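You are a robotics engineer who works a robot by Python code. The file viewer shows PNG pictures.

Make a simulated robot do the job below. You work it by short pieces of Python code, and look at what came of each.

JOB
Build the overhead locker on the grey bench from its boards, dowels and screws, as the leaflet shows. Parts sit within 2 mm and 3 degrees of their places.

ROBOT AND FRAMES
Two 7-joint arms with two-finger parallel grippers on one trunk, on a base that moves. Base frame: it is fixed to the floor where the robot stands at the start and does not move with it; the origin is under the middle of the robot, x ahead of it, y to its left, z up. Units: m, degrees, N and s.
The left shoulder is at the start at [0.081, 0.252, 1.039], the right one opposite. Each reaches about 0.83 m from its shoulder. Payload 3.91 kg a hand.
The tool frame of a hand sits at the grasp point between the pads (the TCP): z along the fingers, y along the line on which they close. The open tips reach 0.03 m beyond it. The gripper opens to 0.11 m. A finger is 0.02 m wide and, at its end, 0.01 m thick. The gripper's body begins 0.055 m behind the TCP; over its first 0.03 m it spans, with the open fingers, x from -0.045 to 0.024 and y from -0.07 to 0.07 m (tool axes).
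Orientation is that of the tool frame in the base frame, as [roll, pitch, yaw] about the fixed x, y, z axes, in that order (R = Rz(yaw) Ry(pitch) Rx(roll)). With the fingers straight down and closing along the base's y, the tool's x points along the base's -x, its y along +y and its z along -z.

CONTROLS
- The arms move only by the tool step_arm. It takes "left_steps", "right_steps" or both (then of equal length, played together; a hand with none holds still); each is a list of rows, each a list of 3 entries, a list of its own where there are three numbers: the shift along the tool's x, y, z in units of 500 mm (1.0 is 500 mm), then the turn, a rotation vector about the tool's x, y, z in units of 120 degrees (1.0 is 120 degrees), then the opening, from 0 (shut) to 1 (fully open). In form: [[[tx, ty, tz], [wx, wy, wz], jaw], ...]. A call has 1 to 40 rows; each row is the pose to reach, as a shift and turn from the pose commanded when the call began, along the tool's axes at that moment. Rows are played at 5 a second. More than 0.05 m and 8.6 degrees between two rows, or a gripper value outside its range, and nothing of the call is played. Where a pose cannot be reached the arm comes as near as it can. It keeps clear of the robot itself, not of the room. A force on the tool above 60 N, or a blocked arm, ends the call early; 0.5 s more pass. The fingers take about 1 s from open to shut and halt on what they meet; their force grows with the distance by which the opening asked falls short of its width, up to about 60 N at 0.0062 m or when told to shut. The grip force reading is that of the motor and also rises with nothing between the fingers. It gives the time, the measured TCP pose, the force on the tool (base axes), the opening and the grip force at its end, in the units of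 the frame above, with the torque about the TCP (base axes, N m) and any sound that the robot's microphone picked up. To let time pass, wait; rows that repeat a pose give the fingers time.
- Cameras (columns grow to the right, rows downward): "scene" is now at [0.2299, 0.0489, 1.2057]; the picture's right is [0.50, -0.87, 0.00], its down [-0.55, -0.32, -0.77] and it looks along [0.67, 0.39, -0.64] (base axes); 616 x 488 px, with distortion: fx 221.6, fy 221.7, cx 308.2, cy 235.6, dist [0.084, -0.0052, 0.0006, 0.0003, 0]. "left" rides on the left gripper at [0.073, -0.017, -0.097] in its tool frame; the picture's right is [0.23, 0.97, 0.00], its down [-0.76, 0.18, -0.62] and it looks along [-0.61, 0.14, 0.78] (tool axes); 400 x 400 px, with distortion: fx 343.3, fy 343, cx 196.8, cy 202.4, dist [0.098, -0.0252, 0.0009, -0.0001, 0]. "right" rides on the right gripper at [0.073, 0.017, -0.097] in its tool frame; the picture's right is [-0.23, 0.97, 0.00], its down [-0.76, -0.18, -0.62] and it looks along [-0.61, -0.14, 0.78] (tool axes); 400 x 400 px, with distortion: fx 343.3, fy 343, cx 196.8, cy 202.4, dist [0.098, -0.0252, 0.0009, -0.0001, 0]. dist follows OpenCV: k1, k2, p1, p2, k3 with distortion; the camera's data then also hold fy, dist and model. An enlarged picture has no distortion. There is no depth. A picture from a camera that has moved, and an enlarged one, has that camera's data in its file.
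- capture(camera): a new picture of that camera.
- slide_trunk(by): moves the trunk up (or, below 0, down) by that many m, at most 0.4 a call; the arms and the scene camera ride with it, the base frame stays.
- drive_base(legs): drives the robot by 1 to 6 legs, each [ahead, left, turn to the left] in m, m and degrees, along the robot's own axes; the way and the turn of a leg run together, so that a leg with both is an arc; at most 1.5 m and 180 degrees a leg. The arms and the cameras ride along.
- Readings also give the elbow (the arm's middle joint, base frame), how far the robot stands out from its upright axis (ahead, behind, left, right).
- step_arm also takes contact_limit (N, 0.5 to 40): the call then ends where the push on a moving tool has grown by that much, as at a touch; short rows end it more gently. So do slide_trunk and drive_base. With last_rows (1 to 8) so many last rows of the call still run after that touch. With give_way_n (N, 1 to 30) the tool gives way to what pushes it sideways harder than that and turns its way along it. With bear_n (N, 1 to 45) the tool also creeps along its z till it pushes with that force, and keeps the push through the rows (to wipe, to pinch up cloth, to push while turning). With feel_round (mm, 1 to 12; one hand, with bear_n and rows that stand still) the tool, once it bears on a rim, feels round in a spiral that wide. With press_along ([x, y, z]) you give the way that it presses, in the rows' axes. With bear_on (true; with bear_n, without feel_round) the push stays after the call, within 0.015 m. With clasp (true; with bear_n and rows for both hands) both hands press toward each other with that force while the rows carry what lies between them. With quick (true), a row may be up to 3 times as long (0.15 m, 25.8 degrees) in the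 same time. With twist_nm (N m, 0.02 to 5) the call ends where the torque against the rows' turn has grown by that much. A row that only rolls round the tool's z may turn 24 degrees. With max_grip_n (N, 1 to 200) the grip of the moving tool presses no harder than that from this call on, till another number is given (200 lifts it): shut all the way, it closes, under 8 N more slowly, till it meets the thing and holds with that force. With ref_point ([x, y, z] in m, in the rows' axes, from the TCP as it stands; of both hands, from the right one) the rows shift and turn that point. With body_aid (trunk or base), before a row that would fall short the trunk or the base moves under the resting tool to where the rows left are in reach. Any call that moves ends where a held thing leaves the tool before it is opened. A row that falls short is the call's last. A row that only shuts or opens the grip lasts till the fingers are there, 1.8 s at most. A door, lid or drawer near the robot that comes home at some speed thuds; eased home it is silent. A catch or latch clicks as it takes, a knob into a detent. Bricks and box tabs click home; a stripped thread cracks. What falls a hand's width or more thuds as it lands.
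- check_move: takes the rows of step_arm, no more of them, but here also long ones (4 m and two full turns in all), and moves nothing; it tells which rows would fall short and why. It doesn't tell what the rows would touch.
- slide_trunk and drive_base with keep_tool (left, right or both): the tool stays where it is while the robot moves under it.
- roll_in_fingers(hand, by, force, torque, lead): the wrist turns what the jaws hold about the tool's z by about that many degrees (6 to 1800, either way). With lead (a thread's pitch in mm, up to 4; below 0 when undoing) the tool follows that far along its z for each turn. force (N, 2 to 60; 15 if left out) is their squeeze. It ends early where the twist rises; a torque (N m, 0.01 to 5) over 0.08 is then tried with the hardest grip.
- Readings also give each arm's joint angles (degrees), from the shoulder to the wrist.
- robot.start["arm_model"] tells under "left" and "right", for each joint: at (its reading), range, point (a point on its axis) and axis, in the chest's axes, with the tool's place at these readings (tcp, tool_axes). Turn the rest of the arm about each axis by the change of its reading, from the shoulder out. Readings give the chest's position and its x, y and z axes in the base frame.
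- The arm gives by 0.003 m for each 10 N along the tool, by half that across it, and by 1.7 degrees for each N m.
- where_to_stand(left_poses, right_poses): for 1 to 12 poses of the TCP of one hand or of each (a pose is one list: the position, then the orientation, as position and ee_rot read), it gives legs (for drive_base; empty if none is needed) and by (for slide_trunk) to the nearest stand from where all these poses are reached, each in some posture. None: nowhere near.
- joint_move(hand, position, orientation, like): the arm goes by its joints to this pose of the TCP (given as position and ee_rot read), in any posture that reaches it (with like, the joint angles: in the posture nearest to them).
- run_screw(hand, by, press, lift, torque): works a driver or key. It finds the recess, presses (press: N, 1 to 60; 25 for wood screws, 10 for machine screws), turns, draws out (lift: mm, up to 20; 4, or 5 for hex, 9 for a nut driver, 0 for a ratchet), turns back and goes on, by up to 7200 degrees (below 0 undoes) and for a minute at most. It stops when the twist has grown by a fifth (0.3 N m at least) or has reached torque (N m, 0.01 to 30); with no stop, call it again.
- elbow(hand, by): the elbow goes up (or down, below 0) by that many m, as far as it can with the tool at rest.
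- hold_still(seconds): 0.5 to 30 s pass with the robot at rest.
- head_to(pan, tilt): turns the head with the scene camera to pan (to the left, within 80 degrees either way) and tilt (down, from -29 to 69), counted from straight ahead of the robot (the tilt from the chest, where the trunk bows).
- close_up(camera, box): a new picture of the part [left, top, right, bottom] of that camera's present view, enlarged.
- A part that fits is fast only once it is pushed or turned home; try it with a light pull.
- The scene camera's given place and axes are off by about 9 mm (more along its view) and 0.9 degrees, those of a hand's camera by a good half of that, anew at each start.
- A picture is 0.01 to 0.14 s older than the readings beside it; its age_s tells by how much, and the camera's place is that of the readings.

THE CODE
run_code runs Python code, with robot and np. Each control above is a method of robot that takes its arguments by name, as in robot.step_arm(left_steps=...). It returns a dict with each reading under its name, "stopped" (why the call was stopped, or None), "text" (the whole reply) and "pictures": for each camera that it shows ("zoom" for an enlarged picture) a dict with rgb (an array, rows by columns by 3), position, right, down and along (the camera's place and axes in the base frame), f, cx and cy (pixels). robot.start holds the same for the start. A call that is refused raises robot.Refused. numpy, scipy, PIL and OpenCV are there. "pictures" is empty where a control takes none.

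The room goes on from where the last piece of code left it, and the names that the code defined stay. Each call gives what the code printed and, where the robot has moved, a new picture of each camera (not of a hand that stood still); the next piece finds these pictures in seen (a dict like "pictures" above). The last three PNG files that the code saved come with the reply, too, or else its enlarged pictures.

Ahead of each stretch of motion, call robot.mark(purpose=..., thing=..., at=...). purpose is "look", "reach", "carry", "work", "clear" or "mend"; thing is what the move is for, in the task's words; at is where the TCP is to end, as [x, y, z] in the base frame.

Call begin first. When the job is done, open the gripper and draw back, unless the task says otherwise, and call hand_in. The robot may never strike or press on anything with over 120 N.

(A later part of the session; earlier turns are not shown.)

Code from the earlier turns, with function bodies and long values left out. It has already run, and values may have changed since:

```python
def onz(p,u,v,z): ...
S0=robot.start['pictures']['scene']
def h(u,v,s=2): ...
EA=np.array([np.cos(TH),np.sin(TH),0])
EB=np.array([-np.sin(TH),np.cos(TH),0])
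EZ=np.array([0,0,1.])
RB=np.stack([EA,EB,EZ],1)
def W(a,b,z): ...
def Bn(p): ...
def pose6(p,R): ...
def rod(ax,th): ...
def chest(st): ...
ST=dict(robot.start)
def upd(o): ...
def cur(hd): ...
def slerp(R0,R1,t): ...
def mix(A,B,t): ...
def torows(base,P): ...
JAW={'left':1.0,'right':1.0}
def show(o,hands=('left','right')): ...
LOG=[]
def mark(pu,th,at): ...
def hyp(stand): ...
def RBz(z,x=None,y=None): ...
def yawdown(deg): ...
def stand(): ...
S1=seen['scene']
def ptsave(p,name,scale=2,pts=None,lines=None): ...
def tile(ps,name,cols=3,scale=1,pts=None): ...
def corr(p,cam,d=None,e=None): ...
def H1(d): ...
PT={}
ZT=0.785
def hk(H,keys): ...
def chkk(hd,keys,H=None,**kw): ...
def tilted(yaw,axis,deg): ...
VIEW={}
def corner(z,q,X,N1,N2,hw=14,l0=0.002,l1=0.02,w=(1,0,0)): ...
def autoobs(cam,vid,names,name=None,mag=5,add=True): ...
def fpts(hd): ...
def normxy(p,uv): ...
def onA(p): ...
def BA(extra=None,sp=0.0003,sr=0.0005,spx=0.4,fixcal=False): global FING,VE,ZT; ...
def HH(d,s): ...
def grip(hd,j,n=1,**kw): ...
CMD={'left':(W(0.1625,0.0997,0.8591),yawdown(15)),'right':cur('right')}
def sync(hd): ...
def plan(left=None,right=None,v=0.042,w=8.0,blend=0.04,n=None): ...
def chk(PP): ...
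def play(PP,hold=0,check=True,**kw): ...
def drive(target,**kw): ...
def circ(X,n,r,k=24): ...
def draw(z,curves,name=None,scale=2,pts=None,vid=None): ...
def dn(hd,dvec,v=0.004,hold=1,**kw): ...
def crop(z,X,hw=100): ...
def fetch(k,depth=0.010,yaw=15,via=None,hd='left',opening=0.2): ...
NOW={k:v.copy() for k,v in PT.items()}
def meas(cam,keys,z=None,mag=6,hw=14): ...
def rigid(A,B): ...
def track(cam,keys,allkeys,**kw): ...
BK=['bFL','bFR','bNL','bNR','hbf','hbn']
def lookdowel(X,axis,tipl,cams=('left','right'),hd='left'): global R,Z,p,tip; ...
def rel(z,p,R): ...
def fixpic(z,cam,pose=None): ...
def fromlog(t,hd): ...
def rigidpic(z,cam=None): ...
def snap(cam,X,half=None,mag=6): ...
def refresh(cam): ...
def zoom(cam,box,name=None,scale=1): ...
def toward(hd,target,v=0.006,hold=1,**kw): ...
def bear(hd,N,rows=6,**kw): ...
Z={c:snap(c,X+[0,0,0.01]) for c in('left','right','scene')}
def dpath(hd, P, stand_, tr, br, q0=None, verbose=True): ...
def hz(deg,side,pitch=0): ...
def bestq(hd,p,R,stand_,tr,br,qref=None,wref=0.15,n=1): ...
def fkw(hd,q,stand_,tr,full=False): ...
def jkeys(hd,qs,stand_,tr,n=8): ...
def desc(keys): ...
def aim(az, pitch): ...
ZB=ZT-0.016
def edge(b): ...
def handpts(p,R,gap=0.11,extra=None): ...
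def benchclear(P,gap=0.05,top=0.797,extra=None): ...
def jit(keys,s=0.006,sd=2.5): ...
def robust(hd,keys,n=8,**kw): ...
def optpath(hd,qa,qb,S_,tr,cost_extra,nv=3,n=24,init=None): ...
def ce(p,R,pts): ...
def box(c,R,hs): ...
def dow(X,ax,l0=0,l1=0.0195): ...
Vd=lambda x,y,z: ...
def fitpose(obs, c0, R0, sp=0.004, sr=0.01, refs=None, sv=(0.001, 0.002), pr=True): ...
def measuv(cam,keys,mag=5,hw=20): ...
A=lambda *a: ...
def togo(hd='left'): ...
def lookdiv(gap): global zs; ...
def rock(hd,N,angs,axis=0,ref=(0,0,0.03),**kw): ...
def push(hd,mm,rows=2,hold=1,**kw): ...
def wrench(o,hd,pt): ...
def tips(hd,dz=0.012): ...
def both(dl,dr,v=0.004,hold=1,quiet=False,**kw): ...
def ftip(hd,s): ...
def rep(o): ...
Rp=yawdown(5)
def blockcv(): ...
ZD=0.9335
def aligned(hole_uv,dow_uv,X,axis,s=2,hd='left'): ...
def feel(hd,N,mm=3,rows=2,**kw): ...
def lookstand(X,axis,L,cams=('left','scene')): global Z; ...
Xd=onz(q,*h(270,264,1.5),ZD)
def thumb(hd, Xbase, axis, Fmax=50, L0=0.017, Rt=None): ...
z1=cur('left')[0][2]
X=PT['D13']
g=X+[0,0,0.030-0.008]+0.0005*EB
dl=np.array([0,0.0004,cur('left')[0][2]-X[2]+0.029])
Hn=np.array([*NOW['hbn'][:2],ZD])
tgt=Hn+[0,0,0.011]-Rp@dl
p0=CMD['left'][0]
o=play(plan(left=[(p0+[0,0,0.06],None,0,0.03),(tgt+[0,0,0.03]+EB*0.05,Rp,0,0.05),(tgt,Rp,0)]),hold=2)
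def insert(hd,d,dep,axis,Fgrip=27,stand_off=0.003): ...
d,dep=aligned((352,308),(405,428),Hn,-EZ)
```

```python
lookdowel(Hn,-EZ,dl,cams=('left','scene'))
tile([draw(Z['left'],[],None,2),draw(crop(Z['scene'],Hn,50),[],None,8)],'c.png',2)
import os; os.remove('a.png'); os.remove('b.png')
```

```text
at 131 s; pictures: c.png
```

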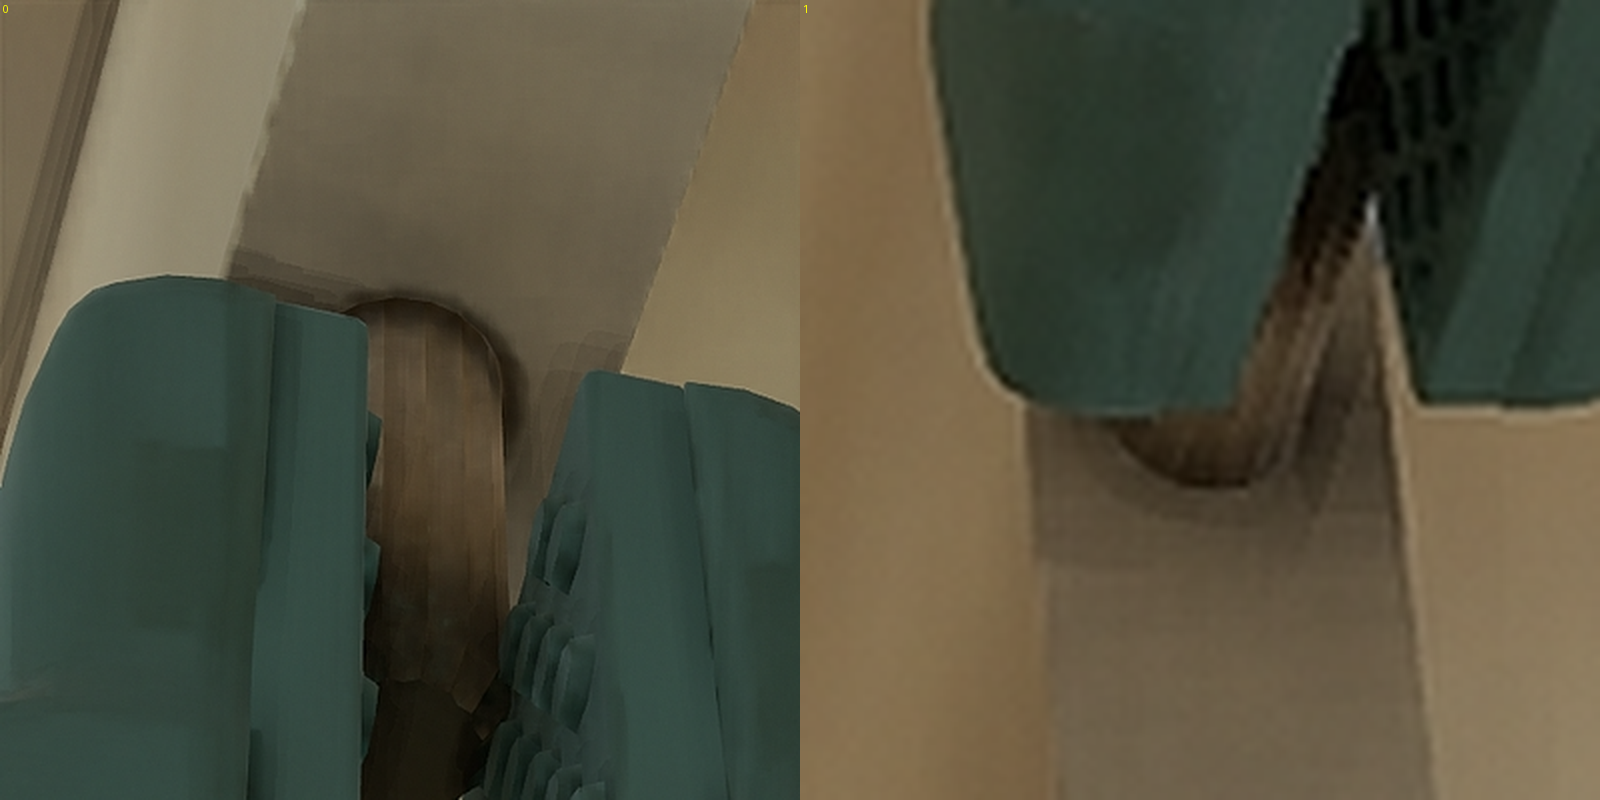

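```python
zA_=cur('left')[0][2]
o=push('left',17,rows=4); sank=zA_-cur('left')[0][2]; print(o['left_contact_force'],sank)
L0=0.030-0.003-sank+0.001; print('stands',L0)
p,R=cur('left'); Xd=p+R@np.array([-0.0003,0.0003,0.03]); Xd[2]=ZD
# ease the push off as the fingers open, rise over the dowel's end while they shut again
up=Xd+[0,0,0.03+L0+0.006]
o=play(plan(left=[(p,None,0.13,0.001),(up,None,0.13,0.001),(up+[0,0,0.0005],None,0)],v=0.015),hold=1,check=False)
o=thumb('left',Xd,-EZ,Fmax=53,L0=L0)
```

```text
[-4.2, -3.0, 20.5] 0.010000000000000009
stands 0.01799999999999999
t 133.8 stopped: None
left B [ 0.1513 -0.4689  0.9853] rpyB [ 179.5    0.1 -174.9] F [-0.3  0.2  0.4] T [ 0.01 -0.02  0.03] gap 0.0001 gf 46.0 q [116.2, 1.4, -83.7, 90.2, 89.7, -96.6, 93.7] elb [ 0.115 -0.166  1.141]
left joints allow a turn about the tool's z of: [260.0, -80.0]
 err mm [-1.5  1.2 -2.7] deg [ 0.51 -0.06  0.1 ]
  out 14.5 F [-0.7  2.7 32.9] gap 0.0001 None
  out 9.0 F [-2.2  4.3 44.4] gap 0.0001 None
  out 9.5 F [-4.   4.5 51.6] gap 0.0001 None
at 137 s; pictures: scene, left
```

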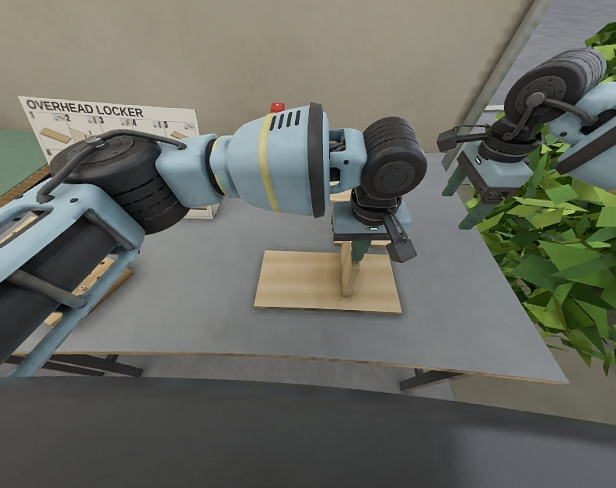

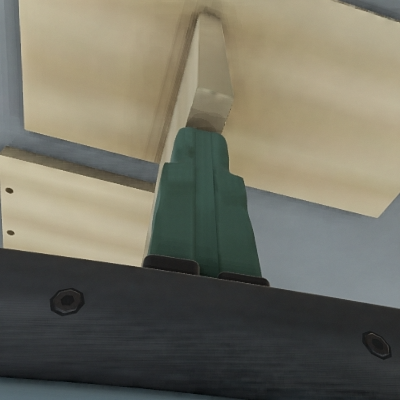

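```python
import re
def probe(hd,keys):
    PP=plan(**{hd:keys},v=0.02); P=PP[hd]
    nlast=max(1,int(np.linalg.norm(keys[-1][0]-keys[-2][0])/0.0125))
    P0=plan(**{hd:keys[:-1]},v=0.08,w=15)[hd]; P1=[mix(P0[-1],(keys[-1][0],keys[-1][1],P0[-1][2]),t) for t in np.linspace(0,1,41-len(P0))[1:]]
    P=P0+P1; t=chk({hd:P}); m=re.search(r'\(row (\d+): ([^;]*);',t)
    return (Bn(P[int(m.group(1))-1][0]).round(3),m.group(2),int(m.group(1))-len(P0)) if m else t
print(stand())
for z in(0.70,0.78,0.86,0.92,0.98,1.04):
    R_=RBz([-0.6,0.7,-0.4],x=[0,0,1])
    print(z,probe('right',[(W(0.10,-0.55,0.95),slerp(CMD['right'][1],R_,0.6),0),(W(0.05,-0.42,z),R_,0),(W(-0.35,-0.42,z),R_,0)]))
```

```text
[-0.2842 -0.3964  0.1   ]
0.7 (array([-0.283, -0.42 ,  0.7  ]), "the arm would meet the robot's body", 25)
0.78 (array([-0.26, -0.42,  0.78]), "the arm would meet the robot's body", 24)
0.86 (array([-0.2 , -0.42,  0.86]), "the arm would meet the robot's body", 20)
0.92 (array([ 0.055, -0.432,  0.923]), 'the arm would meet the other arm', -1)
0.98 (array([ 0.068, -0.468,  0.969]), 'the arm would meet the other arm', -2)
1.04 (array([ 0.068, -0.467,  1.008]), 'the arm would meet the other arm', -2)
at 137 s; pictures: scene
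```

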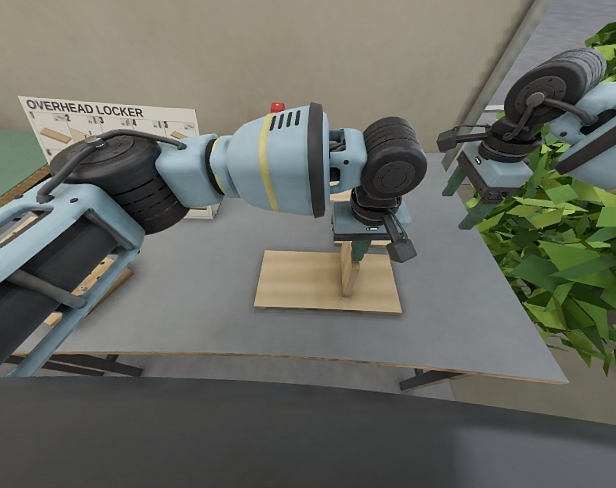

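```python
TK=['tFL','tFR','tNL','tNR']
for k in TK: NOW[k]=PT[k].copy(); print(k,Bn(PT[k]))
cT=np.mean([NOW[k] for k in TK],0); vT=(NOW['tFL']+NOW['tNL']-NOW['tFR']-NOW['tNR']); LT=np.linalg.norm(vT)/2+0.001; vT/=np.linalg.norm(vT); uT=np.cross(vT,EZ); yT=np.degrees(np.arctan2(uT@EB,uT@EA)); print(Bn(cT),LT,yT)
print('bench right edge',[Bn(onz(corr(VIEW['scene'],'scene'),*u,ZB)).round(3) for u in[(444,154),(520,290),(568,382)]])
RT=yawdown(-90+yT); zg=ZB+0.003+0.03
gl=cT+vT*(LT/2+0.01)-uT*0.005; gr=cT-vT*(LT/2+0.01)-uT*0.005; gl[2]=gr[2]=zg
for S_ in[(-0.115,-0.465,0),(-0.10,-0.465,0)]:
    H=hyp(S_)
    for hd,g_,br in(('left',gl+vT*0.012,0),('right',gr-vT*0.012,1)):
        for dz in(0,0.18):
            q_,m_=bestq(hd,g_+[0,0,dz],RT,S_,0.1,br,np.array(ST[hd+'_joint angles'])); print(S_,hd,dz,None if q_ is None else (q_.round(),round(m_),Bn(fkw(hd,q_,S_,0.1,True)[2][3]).round(2)))
    print(chk(plan(left=hk(H,[(W(0.33,-0.45,1.02),Rp),(gl+vT*0.012+[0,0,0.1],RT),(gl+vT*0.012,RT),(gl+[0,0,0.18],RT)]),right=hk(H,[(gr+[0,0,0.18],RT),(gr-vT*0.012+[0,0,0.1],RT),(gr-vT*0.012,RT),(gr+[0,0,0.18],RT)]))))
```

```text
tFL [ 0.6013 -0.2908  0.7951]
tFR [ 0.6073 -0.6377  0.7951]
tNL [ 0.4719 -0.2926  0.7951]
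tNR [ 0.4788 -0.6394  0.795 ]
[ 0.5398 -0.4651  0.7951] 0.34791909256389764 1.066817951687563
bench right edge [array([ 0.798, -0.898,  0.779]), array([ 0.194, -0.897,  0.779]), array([ 0.008, -0.883,  0.779])]
(-0.115, -0.465, 0) left 0 (array([104.,  20., -90.,  52.,  83., -79., -56.]), 36, array([ 0.26, -0.13,  1.06]))
(-0.115, -0.465, 0) left 0.18 (array([ 131.,   21., -111.,   59.,  110.,  -83.,  -55.]), 32, array([ 0.26, -0.12,  1.21]))
(-0.115, -0.465, 0) right 0 (array([104.,  18., -90.,  49., -97.,  79., -60.]), 36, array([ 0.27, -0.79,  1.06]))
(-0.115, -0.465, 0) right 0.18 (array([ 128.,   20., -106.,   56.,  -74.,   86.,  -58.]), 29, array([ 0.27, -0.81,  1.19]))
every row is in reach
(-0.1, -0.465, 0) left 0 (array([103.,  23., -90.,  59.,  82., -79., -52.]), 36, array([ 0.27, -0.11,  1.06]))
(-0.1, -0.465, 0) left 0.18 (array([ 132.,   24., -112.,   65.,  110.,  -82.,  -51.]), 33, array([ 0.27, -0.11,  1.21]))
(-0.1, -0.465, 0) right 0 (array([103.,  21., -90.,  56., -98.,  79., -56.]), 36, array([ 0.28, -0.81,  1.06]))
(-0.1, -0.465, 0) right 0.18 (array([ 132.,   22., -112.,   62.,  -70.,   83.,  -55.]), 32, array([ 0.27, -0.82,  1.21]))
every row is in reach
at 137 s; pictures: scene
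```

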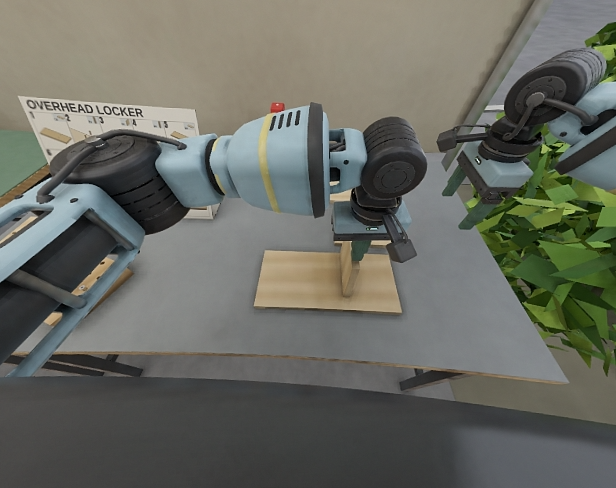

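```python
S_=(-0.125,-0.465,0); H=hyp(S_)
hl_=gl+vT*0.013+[0,0,0.10]; hr_=gr-vT*0.013+[0,0,0.10]
mark('reach','top board',gl)
p=cur('left')[0]
o=play(plan(left=[(np.array([p[0],p[1],1.005]),None,0.2,0.025),(W(0.27,-0.33,0.99),yawdown(-50),0.6),H(hl_,RT)+(0.77,)],right=[H(hr_,RT)+(0.77,)]))
refresh('scene'); track('scene',['bFL','bFR','bNL','bNR'],BK)
Hf=np.array([*NOW['hbf'][:2],ZD]); Hn=np.array([*NOW['hbn'][:2],ZD])
z=snap('scene',(Hf+Hn)/2); draw(crop(z,(Hf+Hn)/2,180),[dow(Hf,EZ,0,.0095),dow(Hn,EZ,0,.0095)],'a.png',2.5)
o=drive(S_); show(o)
```

```text
t 138.0 stopped: stopped in row 3 (left hand): the force on the tool passed its limit at 118 N (the readings are from after the stop); the commanded pose is now the measured one
left B [ 0.1523 -0.4697  0.9635] rpyB [ 179.4    0.3 -174.9] F [-0.1 -0.1  0.8] T [ 0.03 -0.02 -0.01] gap 0.0187 gf 4.5 q [114.1, 1.5, -85.0, 90.6, 87.3, -95.5, 93.8] elb [ 0.114 -0.164  1.127]
right B [ 0.2721 -0.6805  0.9939] rpyB [-179.7   -0.4   91.4] F [-0.6 -1.   0. ] T [ 0.02 -0.    0.  ] gap 0.0881 gf 0.0 q [111.6, 46.1, -75.3, 90.3, -92.9, 101.1, -47.6] elb [ 0.036 -0.867  1.125]
left joints allow a turn about the tool's z of: [260.0, -80.0]|right joints allow a turn about the tool's z of: [220.0, -120.0]|stops so far: 1, the hardest at 118 N|stopped in row 3 (left hand): the force on the tool passed its limit at 118 N (the readings are from after the stop); the commanded pose is now the measured one
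 err mm [-219.3 -271.2   51.4] deg [ 0.28 -0.7  93.93]
 err mm [-107.5  -88.1   81.8] deg [0.39 0.31 0.23]
['bFL', 'bNL', 'bNR'] turn 0.11 shift [0.6 0.4 0. ] res 0.41
leg [ 0.159 -0.069 -0.1  ] None
stand [-0.1269 -0.4656  0.3   ] trunk [-0.403, 0.111] chestB [-0.0778 -0.4675  1.1487] pitch 26.5 out [0.614, 0.289, 0.31, 0.546] head [3.0, 52.1]
t 139.8 stopped: None
left B [ 0.3111 -0.5384  0.9623] rpyB [ 179.4    0.3 -174.9] F [-0.4  0.2  1. ] T [0.01 0.   0.01] gap 0.0127 gf 0.2 q [114.0, 1.5, -85.0, 90.7, 87.3, -95.4, 94.0] elb [ 0.273 -0.234  1.126]
right B [ 0.4323 -0.7496  0.9937] rpyB [-179.7   -0.3   91.4] F [1.  0.1 0.4] T [0.   0.   0.01] gap 0.0881 gf 0.0 q [111.6, 45.9, -75.3, 90.2, -92.9, 101.1, -47.7] elb [ 0.195 -0.934  1.126]
stops so far: 1, the hardest at 118 N
at 140 s; hardest force stop 118 N; pictures: scene, right, left, a.png
```

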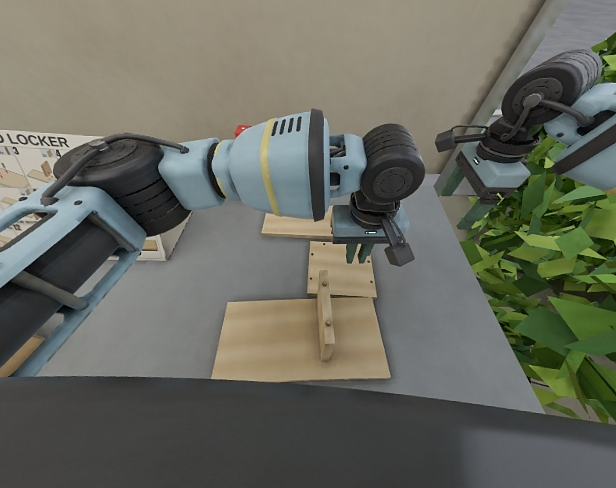

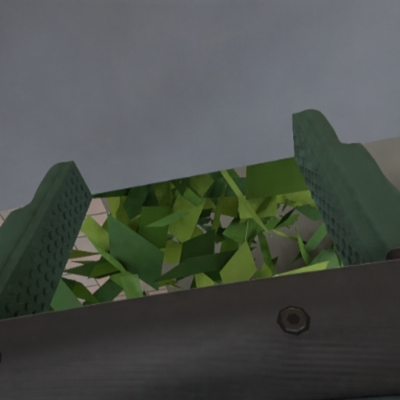

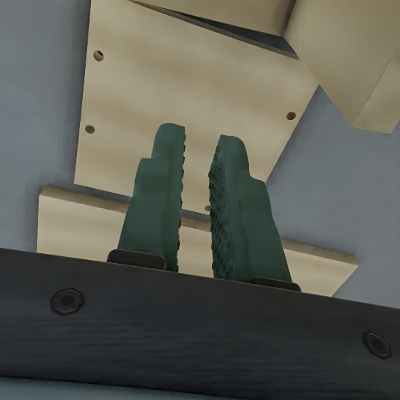

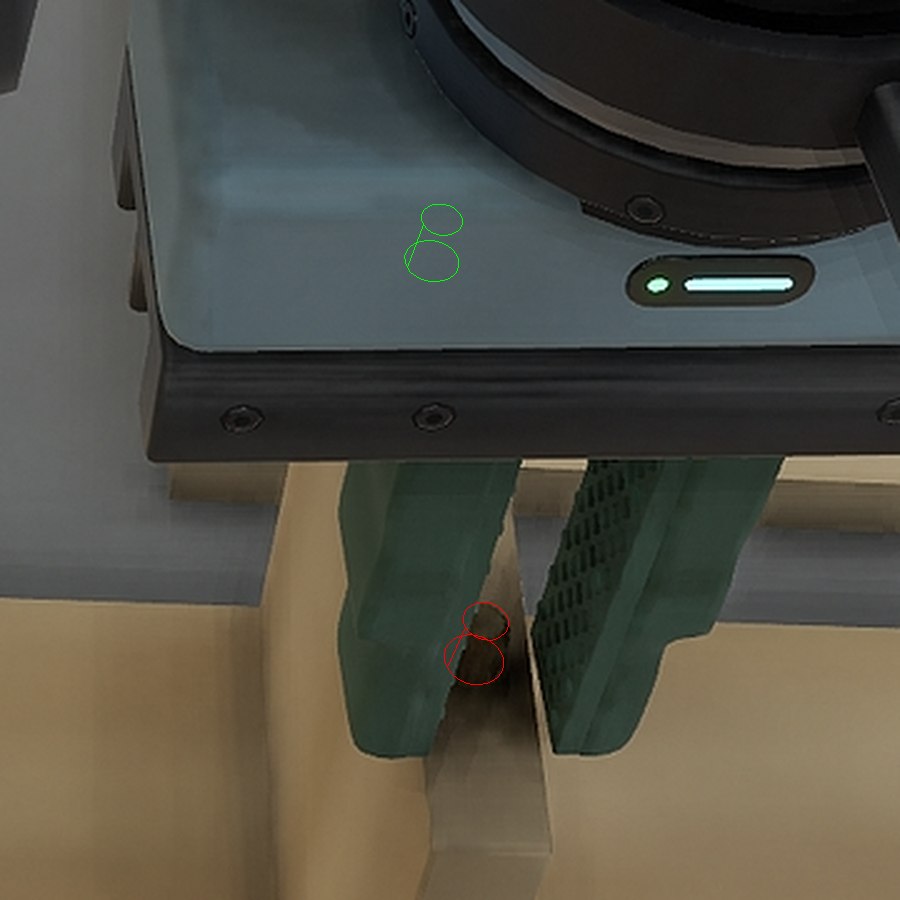

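```python
_play=play
def play(PP,hold=0,check=True,ok_stop=False,**kw):
    # never change the opening while the hand is loaded, and never run on after a stop
    for hd,P in PP.items():
        if np.linalg.norm(ST[hd+'_contact_force'])>12 and any(abs(r[2]-JAW[hd])>0.01 for r in P) and not kw.pop('loaded_ok',False):
            raise RuntimeError(hd+' hand is loaded: unload before changing the opening')
    kw.pop('loaded_ok',None)
    o=_play(PP,hold,check,**kw)
    if o['stopped']:
        for hd in PP: JAW[hd]=ST[hd+'_finger_gap']/0.11 if ST[hd+'_grip_force']<20 else 0.0
        if not ok_stop: raise RuntimeError('stopped: '+o['stopped'])
    return o
JAW['left']=ST['left_finger_gap']/0.11; JAW['right']=ST['right_finger_gap']/0.11
for c in('scene','left','right'): refresh(c)
zA=zoom('scene',[200,225,410,395]); 
def outline(keys): return np.array([NOW[k] for k in keys+keys[:1]])
cv=[outline(['bFL','bFR','bNR','bNL']),outline(['rFL','rFR','rNR','rNL']),outline(['tFL','tFR','tNR','tNL'])]
draw(zA,cv,'a.png',2); draw(VIEW['left'],cv,'b.png',2);
```

```text
at 140 s; pictures: a.png, b.png
```

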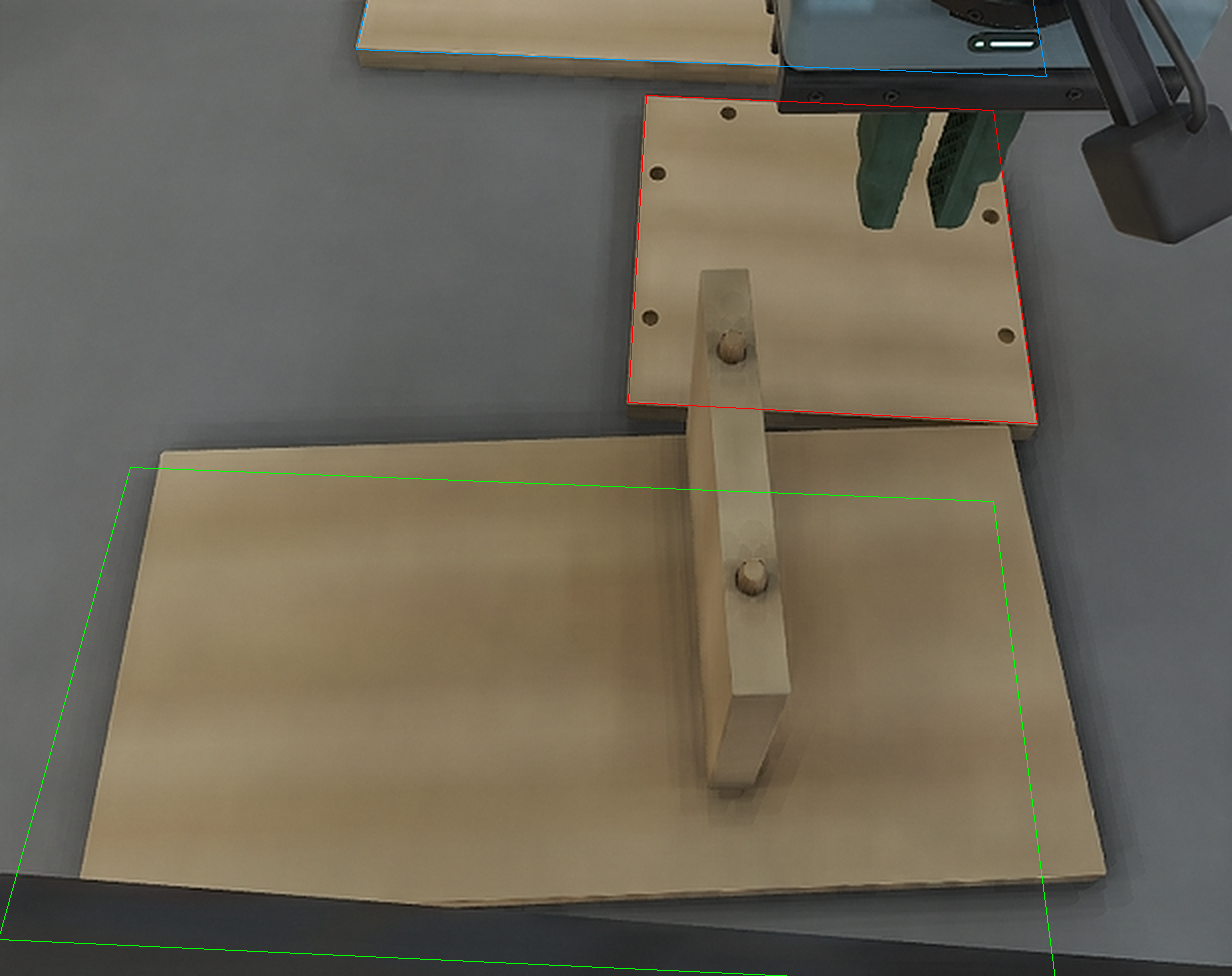

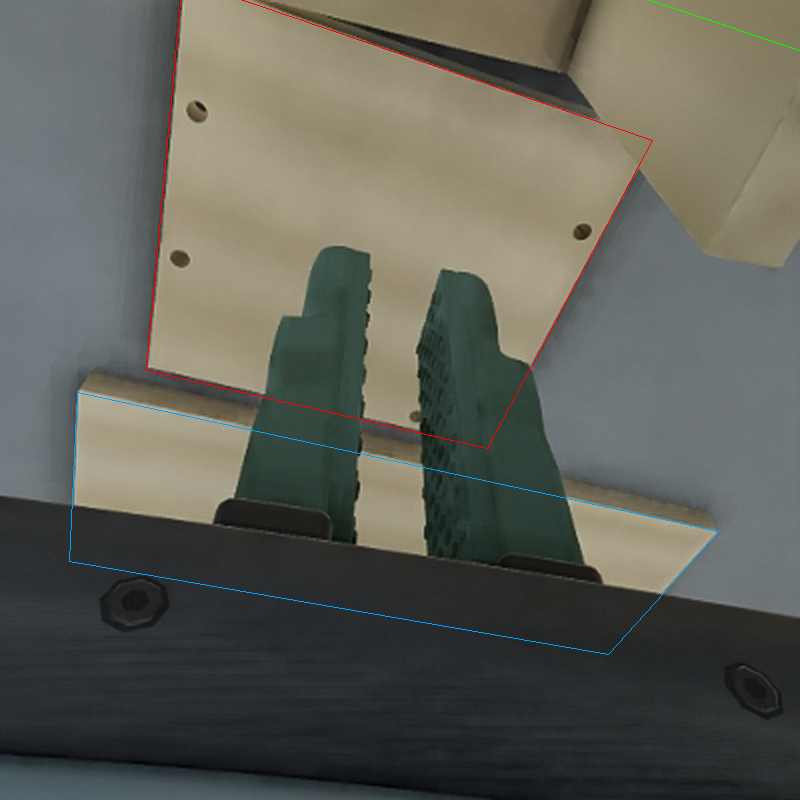

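```python
q=corr(zA,'scene'); P3={k:onz(q,*h(*uv),ZT) for k,uv in{'bFL':(161,452),'bFR':(1010,427),'bNR':(1106,872)}.items()}
f,th,dt,res=rigid([NOW[k] for k in P3],list(P3.values())); print(th,dt,res)
for k in BK: NOW[k]=f(NOW[k])
track('scene',['bFL','bFR','bNR'],BK); print([Bn(NOW[k]) for k in('hbf','hbn')])
mark('reach','top board',gl)
hl_=gl+vT*0.014+[0,0,0.035]; hr_=gr-vT*0.014+[0,0,0.035]
o=play(plan(left=[(W(0.40,-0.47,0.985),yawdown(-20),0.4),(hl_+[0,0,0.06]-EA*0.02,RT,0.77),(hl_,RT,0.77)],right=[(hr_+[0,0,0.06],RT,0.77),(hr_,RT,0.77)]),hold=2)
for c in('scene','left','right'): refresh(c)
eL=(NOW['tFL']+NOW['tNL'])/2-[0,0,.008]
cv=[outline(['tFL','tFR','tNR','tNL']),circ(eL-uT*0.035,vT,.005),circ(eL+uT*0.025,vT,.003)]
tile([draw(VIEW['left'],cv+tips('left',0.035),None,2),draw(VIEW['right'],cv+tips('right',0.035),None,2)],'a.png',2)
```

```text
4.165926927137158 [ 0.0244 -0.0137 -0.0002] 0.0009114373853844615
['bFL', 'bFR'] turn -0.0 shift [0.3 0.3 0. ] res 0.21
[array([ 0.2519, -0.4783,  0.795 ]), array([ 0.1821, -0.4853,  0.795 ])]
t 143.6 stopped: None
left B [ 0.5315 -0.2678  0.8485] rpyB [179.9   0.1  91.1] F [ 0.1 -0.7 -0.3] T [ 0.02 -0.    0.01] gap 0.0847 gf 0.1 q [105.0, 19.6, -86.6, 51.8, 82.0, -82.9, -56.6] elb [ 0.257 -0.131  1.08 ]
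right B [ 0.5373 -0.6629  0.8476] rpyB [180.    0.1  91. ] F [-0.1 -0.6  0.8] T [-0.01 -0.01  0.  ] gap 0.0859 gf 0.1 q [103.0, 17.7, -81.4, 48.2, -102.4, 85.0, -60.6] elb [ 0.261 -0.79   1.072]
left joints allow a turn about the tool's z of: [110.0, -230.0]|right joints allow a turn about the tool's z of: [230.0, -110.0]|stops so far: 1, the hardest at 118 N
 err mm [ 0.4 -0.5  1.4] deg [-0.1  -0.1   0.03]
 err mm [-1.1  0.2  0.5] deg [-0.1  -0.   -0.07]
at 144 s; pictures: scene, right, left, a.png
```

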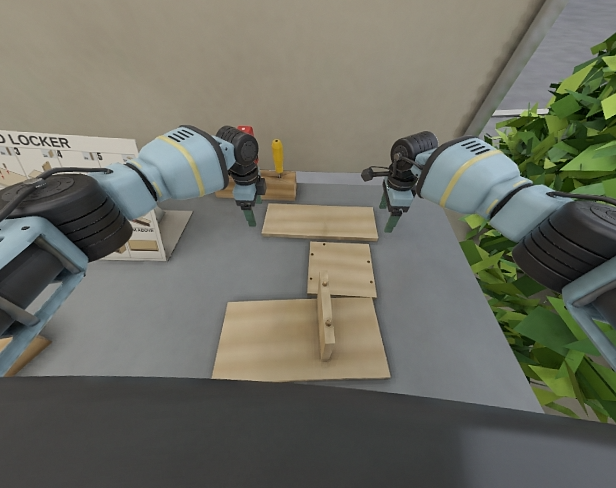

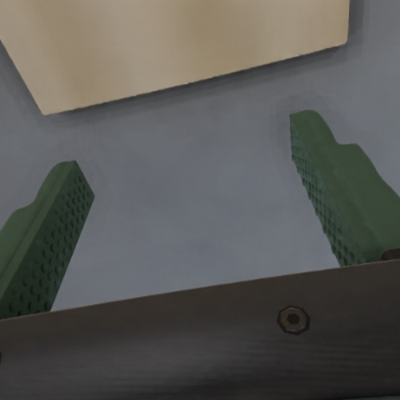

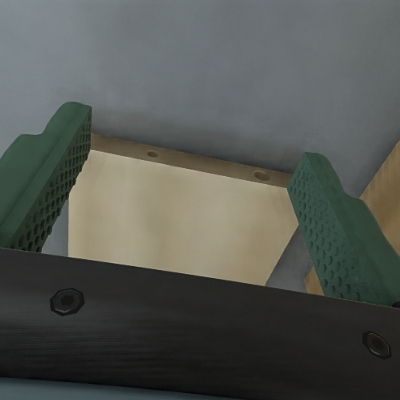

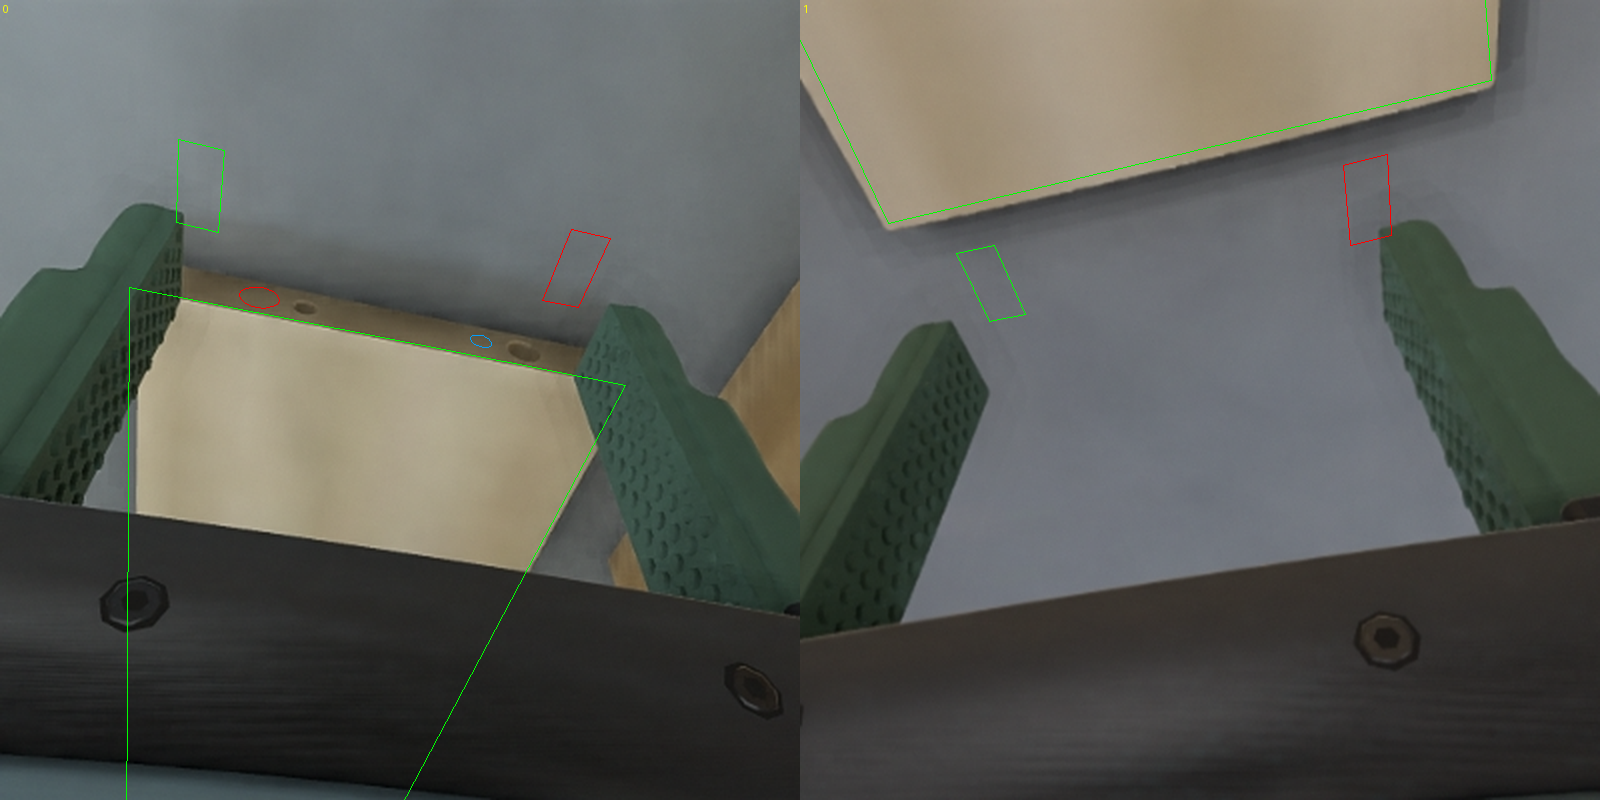

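```python
def chest_at(stand_,tr):
    T=[-0.3,0,0.1,0.214]; x=np.interp(tr,T,[0.11,0.0635,0.047,0.026]); z=np.interp(tr,T,[0.76,1.0503,1.1473,1.259]); pt=np.interp(tr,T,[54,33.6,26.7,19])
    Rs=RB@rod(EZ,np.radians(stand_[2])); return W(stand_[0],stand_[1],0)+Rs@np.array([x,0,z]), Rs@rod([0,1,0],np.radians(pt))
for da,db in[(0.35,0.0),(0.35,0.15),(0.45,0.0),(0.45,0.15),(0.40,0.25),(0.30,0.25),(0.5,0.25)]:
    row=[]
    for z in(1.22,1.33,1.385,1.42):
        q_,m_=bestq('left',W(-0.3+da,db,z),yawdown(-20),(-0.3,0,0),0.21,0); row.append((z,round(m_),None if q_ is None else q_.round().astype(int).tolist()))
    print(da,db,[(r[0],r[1]) for r in row],row[2][2])
# tool lengths from the pictures
zR=snap('scene',W(0.677,-0.24,0.9),mag=4); ptsave(zR,'a.png',1.5)
```

```text
0.35 0.0 [(1.22, 29), (1.33, 19), (1.385, 13), (1.42, 9)] [156, 11, -90, 85, 136, -102, 59]
0.35 0.15 [(1.22, 25), (1.33, 14), (1.385, 9), (1.42, 6)] [161, 34, -96, 100, 136, -105, 50]
0.45 0.0 [(1.22, 29), (1.33, 18), (1.385, 12), (1.42, 8)] [156, 3, -103, 63, 136, -103, 39]
0.45 0.15 [(1.22, 25), (1.33, 15), (1.385, 11), (1.42, 7)] [158, 26, -106, 80, 132, -104, 33]
0.4 0.25 [(1.22, 22), (1.33, 11), (1.385, 5), (1.42, 2)] [162, 44, -104, 94, 130, -110, 33]
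0.3 0.25 [(1.22, 14), (1.33, 6), (1.385, 2), (1.42, 0)] [168, 52, -98, 111, 139, -111, 46]
0.5 0.25 [(1.22, 23), (1.33, 14), (1.385, 9), (1.42, 6)] [161, 30, -119, 70, 130, -105, 14]
at 144 s; pictures: a.png
```

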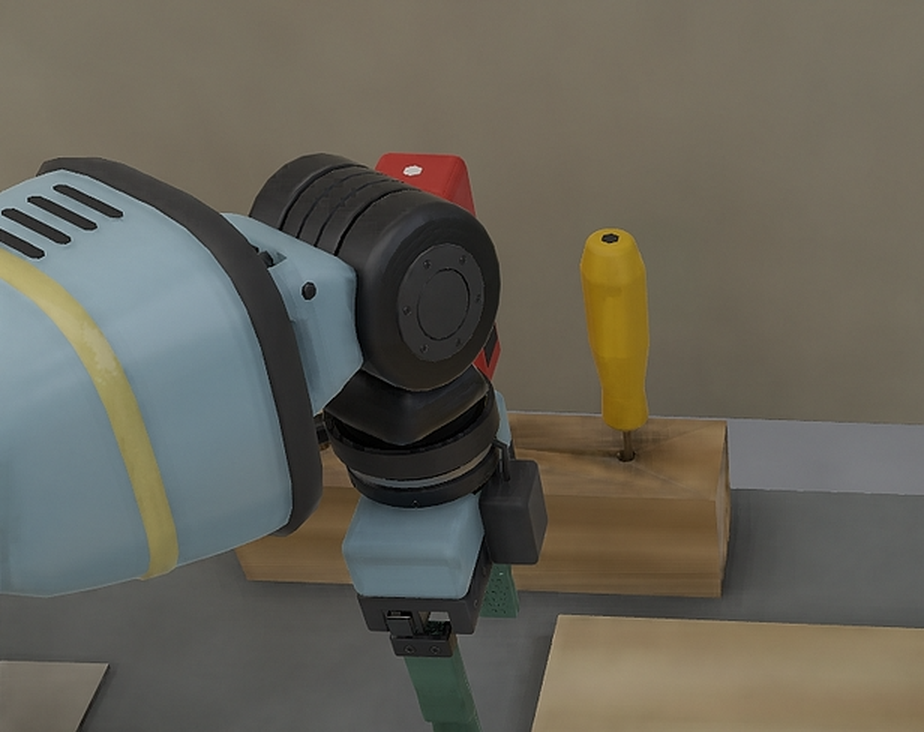

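```python
def hypc(stand_,tr):
    c1,R1=chest_at(stand_,tr); c0,R0=chest(ST); M=R0@R1.T
    return lambda p,R:(c0+M@(p-c1),M@R)
S2_=(-0.28,-0.20,0); Hc=hypc(S2_,0.21)
for db in(-0.08,0,0.08,0.16):
    for a in(0.10,0.2):
        keys=[(W(0.12,0.1,0.95),yawdown(-20)),(W(0.12,0.08,1.25),yawdown(-20)),(W(0.12,0.05,1.38),yawdown(-20)),(W(a,-0.20+db,1.39),yawdown(-20))]
        print(db,a,chkk('left',keys,Hc)[:170])
```

```text
-0.08 0.1 every row is in reach
-0.08 0.2 left hand would fall short: rows 28..29 of 29 (row 28: the arm would meet the robot's body; short by 0.023 m and 0.0 degrees; no clear posture reaches the last pose from 
0 0.1 every row is in reach
0 0.2 every row is in reach
0.08 0.1 every row is in reach
0.08 0.2 every row is in reach
0.16 0.1 every row is in reach
0.16 0.2 every row is in reach
at 144 s; pictures: scene
```

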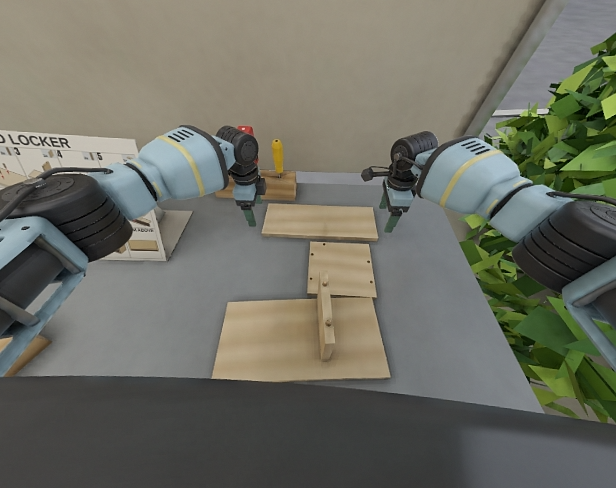

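```python
def wts(l=None,r=None):
    kw={}
    if l: kw['left_poses']=[pose6(*x) for x in l]
    if r: kw['right_poses']=[pose6(*x) for x in r]
    o=robot.where_to_stand(**kw)
    if o.get('legs') is None: return o['text']
    x,y,hd=ST['robot x, y, heading']; P=np.array([x,y,0.])
    for a,b,t in o['legs']: P=P+rod(EZ,np.radians(hd))@np.array([a,b,0]); hd+=t
    return Bn(P)[:2].round(3),round(hd-36.7,1),o['by']
print('behind wall',wts(r=[(W(1.3,-0.4,1.0),yawdown(-90))]),'| deep',wts(r=[(W(0.78,-0.4,0.85),yawdown(-90))]))
print('rail R',wts(r=[(W(0.665,0.03,0.812),tilted(-90,[1,0,0],25))]),'rail L',wts(l=[(W(0.665,0.02,0.812),yawdown(-90))]))
print('driver L',wts(l=[(W(0.677,-0.24,0.97),yawdown(0)),(W(0.677,-0.24,1.05),yawdown(0))]),'R',wts(r=[(W(0.677,-0.24,0.97),yawdown(0)),(W(0.677,-0.24,1.05),yawdown(0))]))
S_=stand(); print(S_)
for z in(0.70,0.76,0.80,0.86,0.92,0.98,1.04,1.10):
    row=[]
    for db in(0,-0.06,-0.12,-0.17):
        R_=RBz([-0.75,0.55,-0.35],x=[0,0.3,1])
        r=probe('right',[(W(0.30,-0.70,0.85),slerp(CMD['right'][1],R_,0.6),0),(W(S_[0]+0.28,S_[1]+db,z),R_,0),(W(S_[0]-0.12,S_[1]+db,z),R_,0)])
        row.append((round(r[0][0]-S_[0],3),r[1][-8:]) if not isinstance(r,str) else 'free')
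    print(z,row)
```

```text
behind wall (array([ 0.997, -0.235]), 0.3, -0.4) | deep (array([ 0.997, -0.235]), 0.3, -0.4)
rail R (array([-0.054,  0.059]), 30.3, 0.0) rail L (array([-0.053, -0.241]), -29.7, 0.0)
driver L (array([-0.052, -0.466]), -29.7, 0.0) R (array([-0.053, -0.091]), 30.3, 0.0)
[-0.1265 -0.4659  0.3   ]
0.7 [(np.float64(-0.026), "t's body"), (np.float64(0.022), "t's body"), (np.float64(-0.003), "t's body"), (np.float64(-0.029), "t's body")]
0.76 [(np.float64(0.014), "t's body"), (np.float64(-0.003), "t's body"), (np.float64(-0.016), "t's body"), (np.float64(-0.057), "t's body")]
0.8 [(np.float64(0.061), "t's body"), (np.float64(0.061), "t's body"), (np.float64(0.055), "t's body"), (np.float64(-0.032), "t's body")]
0.86 [(np.float64(0.087), "t's body"), (np.float64(0.087), "t's body"), (np.float64(0.093), "t's body"), (np.float64(0.055), ' its end')]
0.92 [(np.float64(0.113), "t's body"), (np.float64(0.113), "t's body"), (np.float64(0.118), ' its end'), (np.float64(0.118), ' its end')]
0.98 [(np.float64(0.147), "t's body"), (np.float64(0.151), "t's body"), (np.float64(0.151), ' its end'), (np.float64(0.151), ' its end')]
1.04 [(np.float64(0.174), "t's body"), (np.float64(0.174), "t's body"), (np.float64(0.177), "t's body"), (np.float64(0.164), ' its end')]
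1.1 [(np.float64(0.212), "t's body"), (np.float64(0.214), "t's body"), (np.float64(0.214), "t's body"), (np.float64(0.174), ' its end')]
at 144 s; pictures: scene
```

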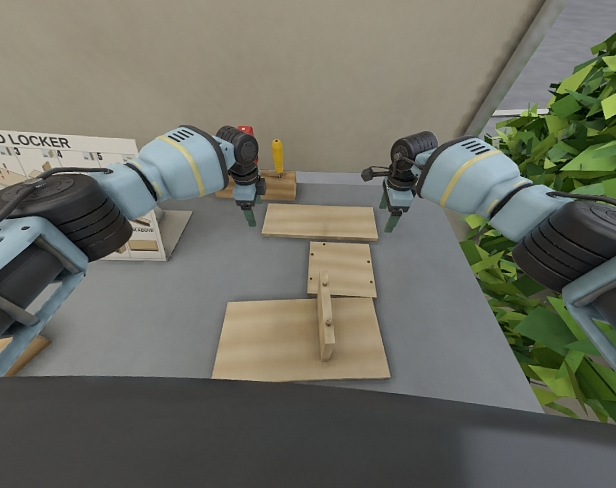

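```python
print('leg R',Bn(onz(corr(S0,'scene'),470,412,0)).round(3),'leg L',Bn(onz(corr(S1,'scene'),210,377,0)).round(3))
def hzr(az,roll=0,pitch=0):
    # level hand heading az; roll 0: camera straight above
    z=np.array([np.cos(np.radians(az))*np.cos(np.radians(pitch)),np.sin(np.radians(az))*np.cos(np.radians(pitch)),-np.sin(np.radians(pitch))])
    return RBz(z,x=np.array([0,0,1.])+1e-3*np.array([np.cos(np.radians(az)),np.sin(np.radians(az)),0]))@rod(EZ,np.radians(roll))
def scan(hd,poses,S_,tr,br):
    out=[]
    for p,R in poses:
        q_,m_=bestq(hd,p,R,S_,tr,br); out.append((round(m_),None if q_ is None else q_[[2,4,5,6]].round().astype(int).tolist()))
    return out
for S_ in[(-0.28,-0.44,0),(-0.30,-0.30,0),(-0.30,-0.30,-25),(-0.28,-0.35,-35)]:
  for br in(0,1):
    poses=[(W(0.06,-0.416,0.865),hzr(0)),(W(0.14,-0.416,0.865),hzr(0)),(W(0.14,-0.45,0.95),hzr(45,-45)),(W(0.14,-0.50,0.905),hzr(90,-90))]
    print(S_,br,scan('right',poses,S_,0.1,br))
print('turn-overs, max trunk')
S_=(-0.28,-0.45,0)
for hd,az,b in(('right',90,-0.51),('left',-90,-0.46)):
  for br in(0,1):
    print(hd,br,scan(hd,[(W(0.14,b,z),hzr(az,r)) for z,r in[(0.905,-90),(1.02,0),(1.05,90),(1.0,180)]],S_,0.2,br))
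```

```text
leg R [ 0.047 -0.822  0.   ] leg L [0.032 0.425 0.   ]
(-0.28, -0.44, 0) 0 [(32, [-79, -81, -82, -107]), (32, [-79, -67, -83, -103]), (16, [-20, 38, -44, 95]), (38, [-13, 101, -73, 22])]
(-0.28, -0.44, 0) 1 [(32, [-79, 99, 82, 73]), (32, [-79, 113, 83, 77]), (16, [-20, -142, 44, -85]), (40, [-106, 18, 34, 132])]
(-0.3, -0.3, 0) 0 [(20, [-29, -90, -23, -108]), (31, [-35, -70, -40, -115]), (15, [10, 67, -64, 83]), (36, [-7, 123, -79, 12])]
(-0.3, -0.3, 0) 1 [(20, [-29, 90, 23, 72]), (31, [-35, 110, 40, 65]), (15, [10, -113, 64, -97]), (33, [-111, 11, 56, 139])]
(-0.3, -0.3, -25) 0 [(36, [-61, -66, -41, -115]), (36, [-74, -57, -53, -104]), (38, [-36, 71, -36, 95]), (34, [-48, 130, -80, 3])]
(-0.3, -0.3, -25) 1 [(36, [-61, 114, 41, 65]), (36, [-74, 123, 53, 76]), (38, [-36, -109, 36, -85]), (27, [-117, 15, 68, 145])]
(-0.28, -0.35, -35) 0 [(32, [-90, -63, -60, -105]), (24, [-90, -55, -60, -99]), (35, [-60, 63, -24, 109]), (29, [-62, 134, -75, 0])]
(-0.28, -0.35, -35) 1 [(32, [-90, 117, 60, 75]), (24, [-90, 125, 60, 81]), (35, [-60, -117, 24, -71]), (26, [-118, 16, 67, 146])]
turn-overs, max trunk
right 0 [(36, [-15, 104, -76, 3]), (38, [-13, 101, -73, 114]), (23, [-3, 92, -86, -149]), (38, [-14, 102, -74, -70])]
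right 1 [(39, [-97, 7, 44, 133]), (38, [-13, -79, 73, -66]), (38, [-13, -79, 73, 29]), (38, [-14, -78, 74, 110])]
left 0 [(23, [-124, -135, -45, 108]), (35, [-24, 97, -64, 115]), (36, [-24, 95, -64, 31]), (38, [-28, 101, -60, -69])]
left 1 [(36, [-28, -74, 63, 2]), (35, [-24, -83, 64, -65]), (39, [-103, 24, 25, 133]), (38, [-28, -79, 60, 111])]
at 144 s; pictures: none, as the robot has not moved
```

```python
import inspect, types
names=[k for k,v in globals().items() if isinstance(v,types.FunctionType)]
print(names)
print({k:np.round(Bn(v),4).tolist() for k,v in NOW.items()})
print(stand(), CMD.keys(), JAW)
```

```text
['zoom', 'ray', 'onz', 'onplane', 'proj', 'tri', 'h', 'ortho', 'W', 'Bn', 'Rzy', 'eul', 'mat', 'pose6', 'least_squares', 'rod', 'chest', 'fk', 'upd', 'cur', 'slerp', 'ang', 'mix', 'dense', 'effort', 'ease', 'nrows', 'sample', 'torows', 'plan', 'chk', 'show', 'play', 'mark', 'ik', 'hyp', 'RBz', 'yawdown', 'stand', 'H', 'leg', 'body', 'ptsave', 'tile', 'map_coordinates', 'gaussian_filter', 'label', 'corr', 'projf', 'chan', 'edgepts', 'fitline', 'isect', 'blob', 'H2', 'H1', 'FLAT', 'BA', 'cs', 'hk', 'chkk', 'wrap', 'iks', 'margin', 'chest_at', 'best', 'drive', 'head', 'tilted', 'refresh', 'snap', 'corner', 'autoobs', 'fpts', 'normxy', 'onA', 'HH', 'grip', 'sync', 'circ', 'draw', 'dn', 'bear', 'crop', 'fetch', 'meas', 'rigid', 'track', 'lookdowel', 'rel', 'fixpic', 'fromlog', 'A', '_BA', 'rigidpic', '_snap', '_zoom', 'toward', 'dpath', 'hz', 'bestq', 'fkw', 'jkeys', 'desc', 'aim', 'edge', 'handpts', 'benchclear', 'jit', 'robust', 'minimize', 'optpath', 'ce', 'box', 'dow', 'Vd', 'fitpose', 'measuv', 'togo', 'lookdiv', 'rock', 'push', 'wrench', 'tips', 'both', 'ftip', 'rep', 'blockcv', 'aligned', 'insert', 'feel', 'lookstand', 'thumb', 'probe', '_play', 'outline',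 'f', 'hypc', 'Hc', 'wts', 'hzr', 'scan']
{'dFL': [0.0801, -0.0563, 0.795], 'dFR': [0.0824, -0.1854, 0.7951], 'dNR': [-0.0552, -0.1879, 0.795], 'dNL': [-0.0574, -0.0589, 0.7951], 'bFL': [0.259, -0.2549, 0.7951], 'bFR': [0.2942, -0.6004, 0.7951], 'bNR': [0.1354, -0.6161, 0.795], 'bNL': [0.1004, -0.2705, 0.795], 'hbf': [0.2519, -0.4783, 0.795], 'hbn': [0.1821, -0.4853, 0.795], 'rFL': [0.4529, -0.4406, 0.7953], 'rFR': [0.4557, -0.6109, 0.7953], 'rNR': [0.2956, -0.6129, 0.7953], 'rNL': [0.293, -0.4429, 0.7953], 'hrr': [0.4456, -0.4817, 0.7953], 'hrbd': [0.4081, -0.4492, 0.7953], 'hrbs': [0.3331, -0.4503, 0.7953], 'hrtd': [0.3952, -0.6037, 0.7953], 'hrts': [0.3352, -0.6046, 0.7953], 'tFL': [0.6013, -0.2908, 0.7951], 'tFR': [0.6073, -0.6377, 0.7951], 'tNR': [0.4788, -0.6394, 0.795], 'lFR': [0.3261, 0.2697, 0.7953], 'lNR': [0.1661, 0.27, 0.7953], 'hlr': [0.3181, 0.3107, 0.7953], 'hlbd': [0.2811, 0.2778, 0.7953], 'hlbs': [0.2061, 0.2782, 0.7953], 'tNL': [0.4719, -0.2926, 0.7951], 'lFL': [0.3257, 0.4384, 0.7953], 'lNL': [0.1654, 0.4379, 0.7953], 'hltd': [0.2661, 0.4316, 0.7953], 'hlts': [0.2062, 0.4319, 0.7953], 'D00': [0.0687, 0.1979, 0.8389], 'D01': [0.097, 0.1872, 0.8388], 'D02': [0.1241, 0.1759, 0.8394], 'D03': [0.1519, 0.1649, 0.8403], 'D04': [0.1806, 0.1554, 0.839], 'D10': [0.0575, 0.1681, 0.8404], 'S11': [0.0855, 0.1583, 0.8341], 'S12': [0.1137, 0.1478, 0.8341], 'D13': [0.1419, 0.1372, 0.8399], 'D14': [0.1707, 0.1275, 0.8378], 'S21': [0.0753, 0.1299, 0.8345], 'S22': [0.1033, 0.1193, 0.8348], 'D23': [0.1316, 0.1091, 0.8398], 'D24': [0.1601, 0.099, 0.839], 'K0': [0.0595, 0.2162, 0.824], 'K1': [0.1995, 0.1642, 0.8255], 'K2': [0.1684, 0.0795, 0.826], 'K3': [0.0287, 0.1313, 0.8254]}
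[-0.1265 -0.4659  0.3   ] dict_keys(['left', 'right']) {'left': np.float64(0.77), 'right': np.float64(0.77)}
at 144 s; pictures: none, as the robot has not moved
```

```python
from PIL import Image
r=robot.capture(camera='scene')
im=r['pictures']['scene']['rgb']
Image.fromarray(im).resize((1232,976),Image.LANCZOS).save('s.png')
import os
print(sorted(os.listdir('.'))[:100])
```

```text
['.link', '.mark', '.new', '.shown', 'a.png', 'b.png', 'c.png', 'l.png', 'now.json', 'o.png', 'pics', 'printed.txt', 's.png']
at 144 s; pictures: s.png
```

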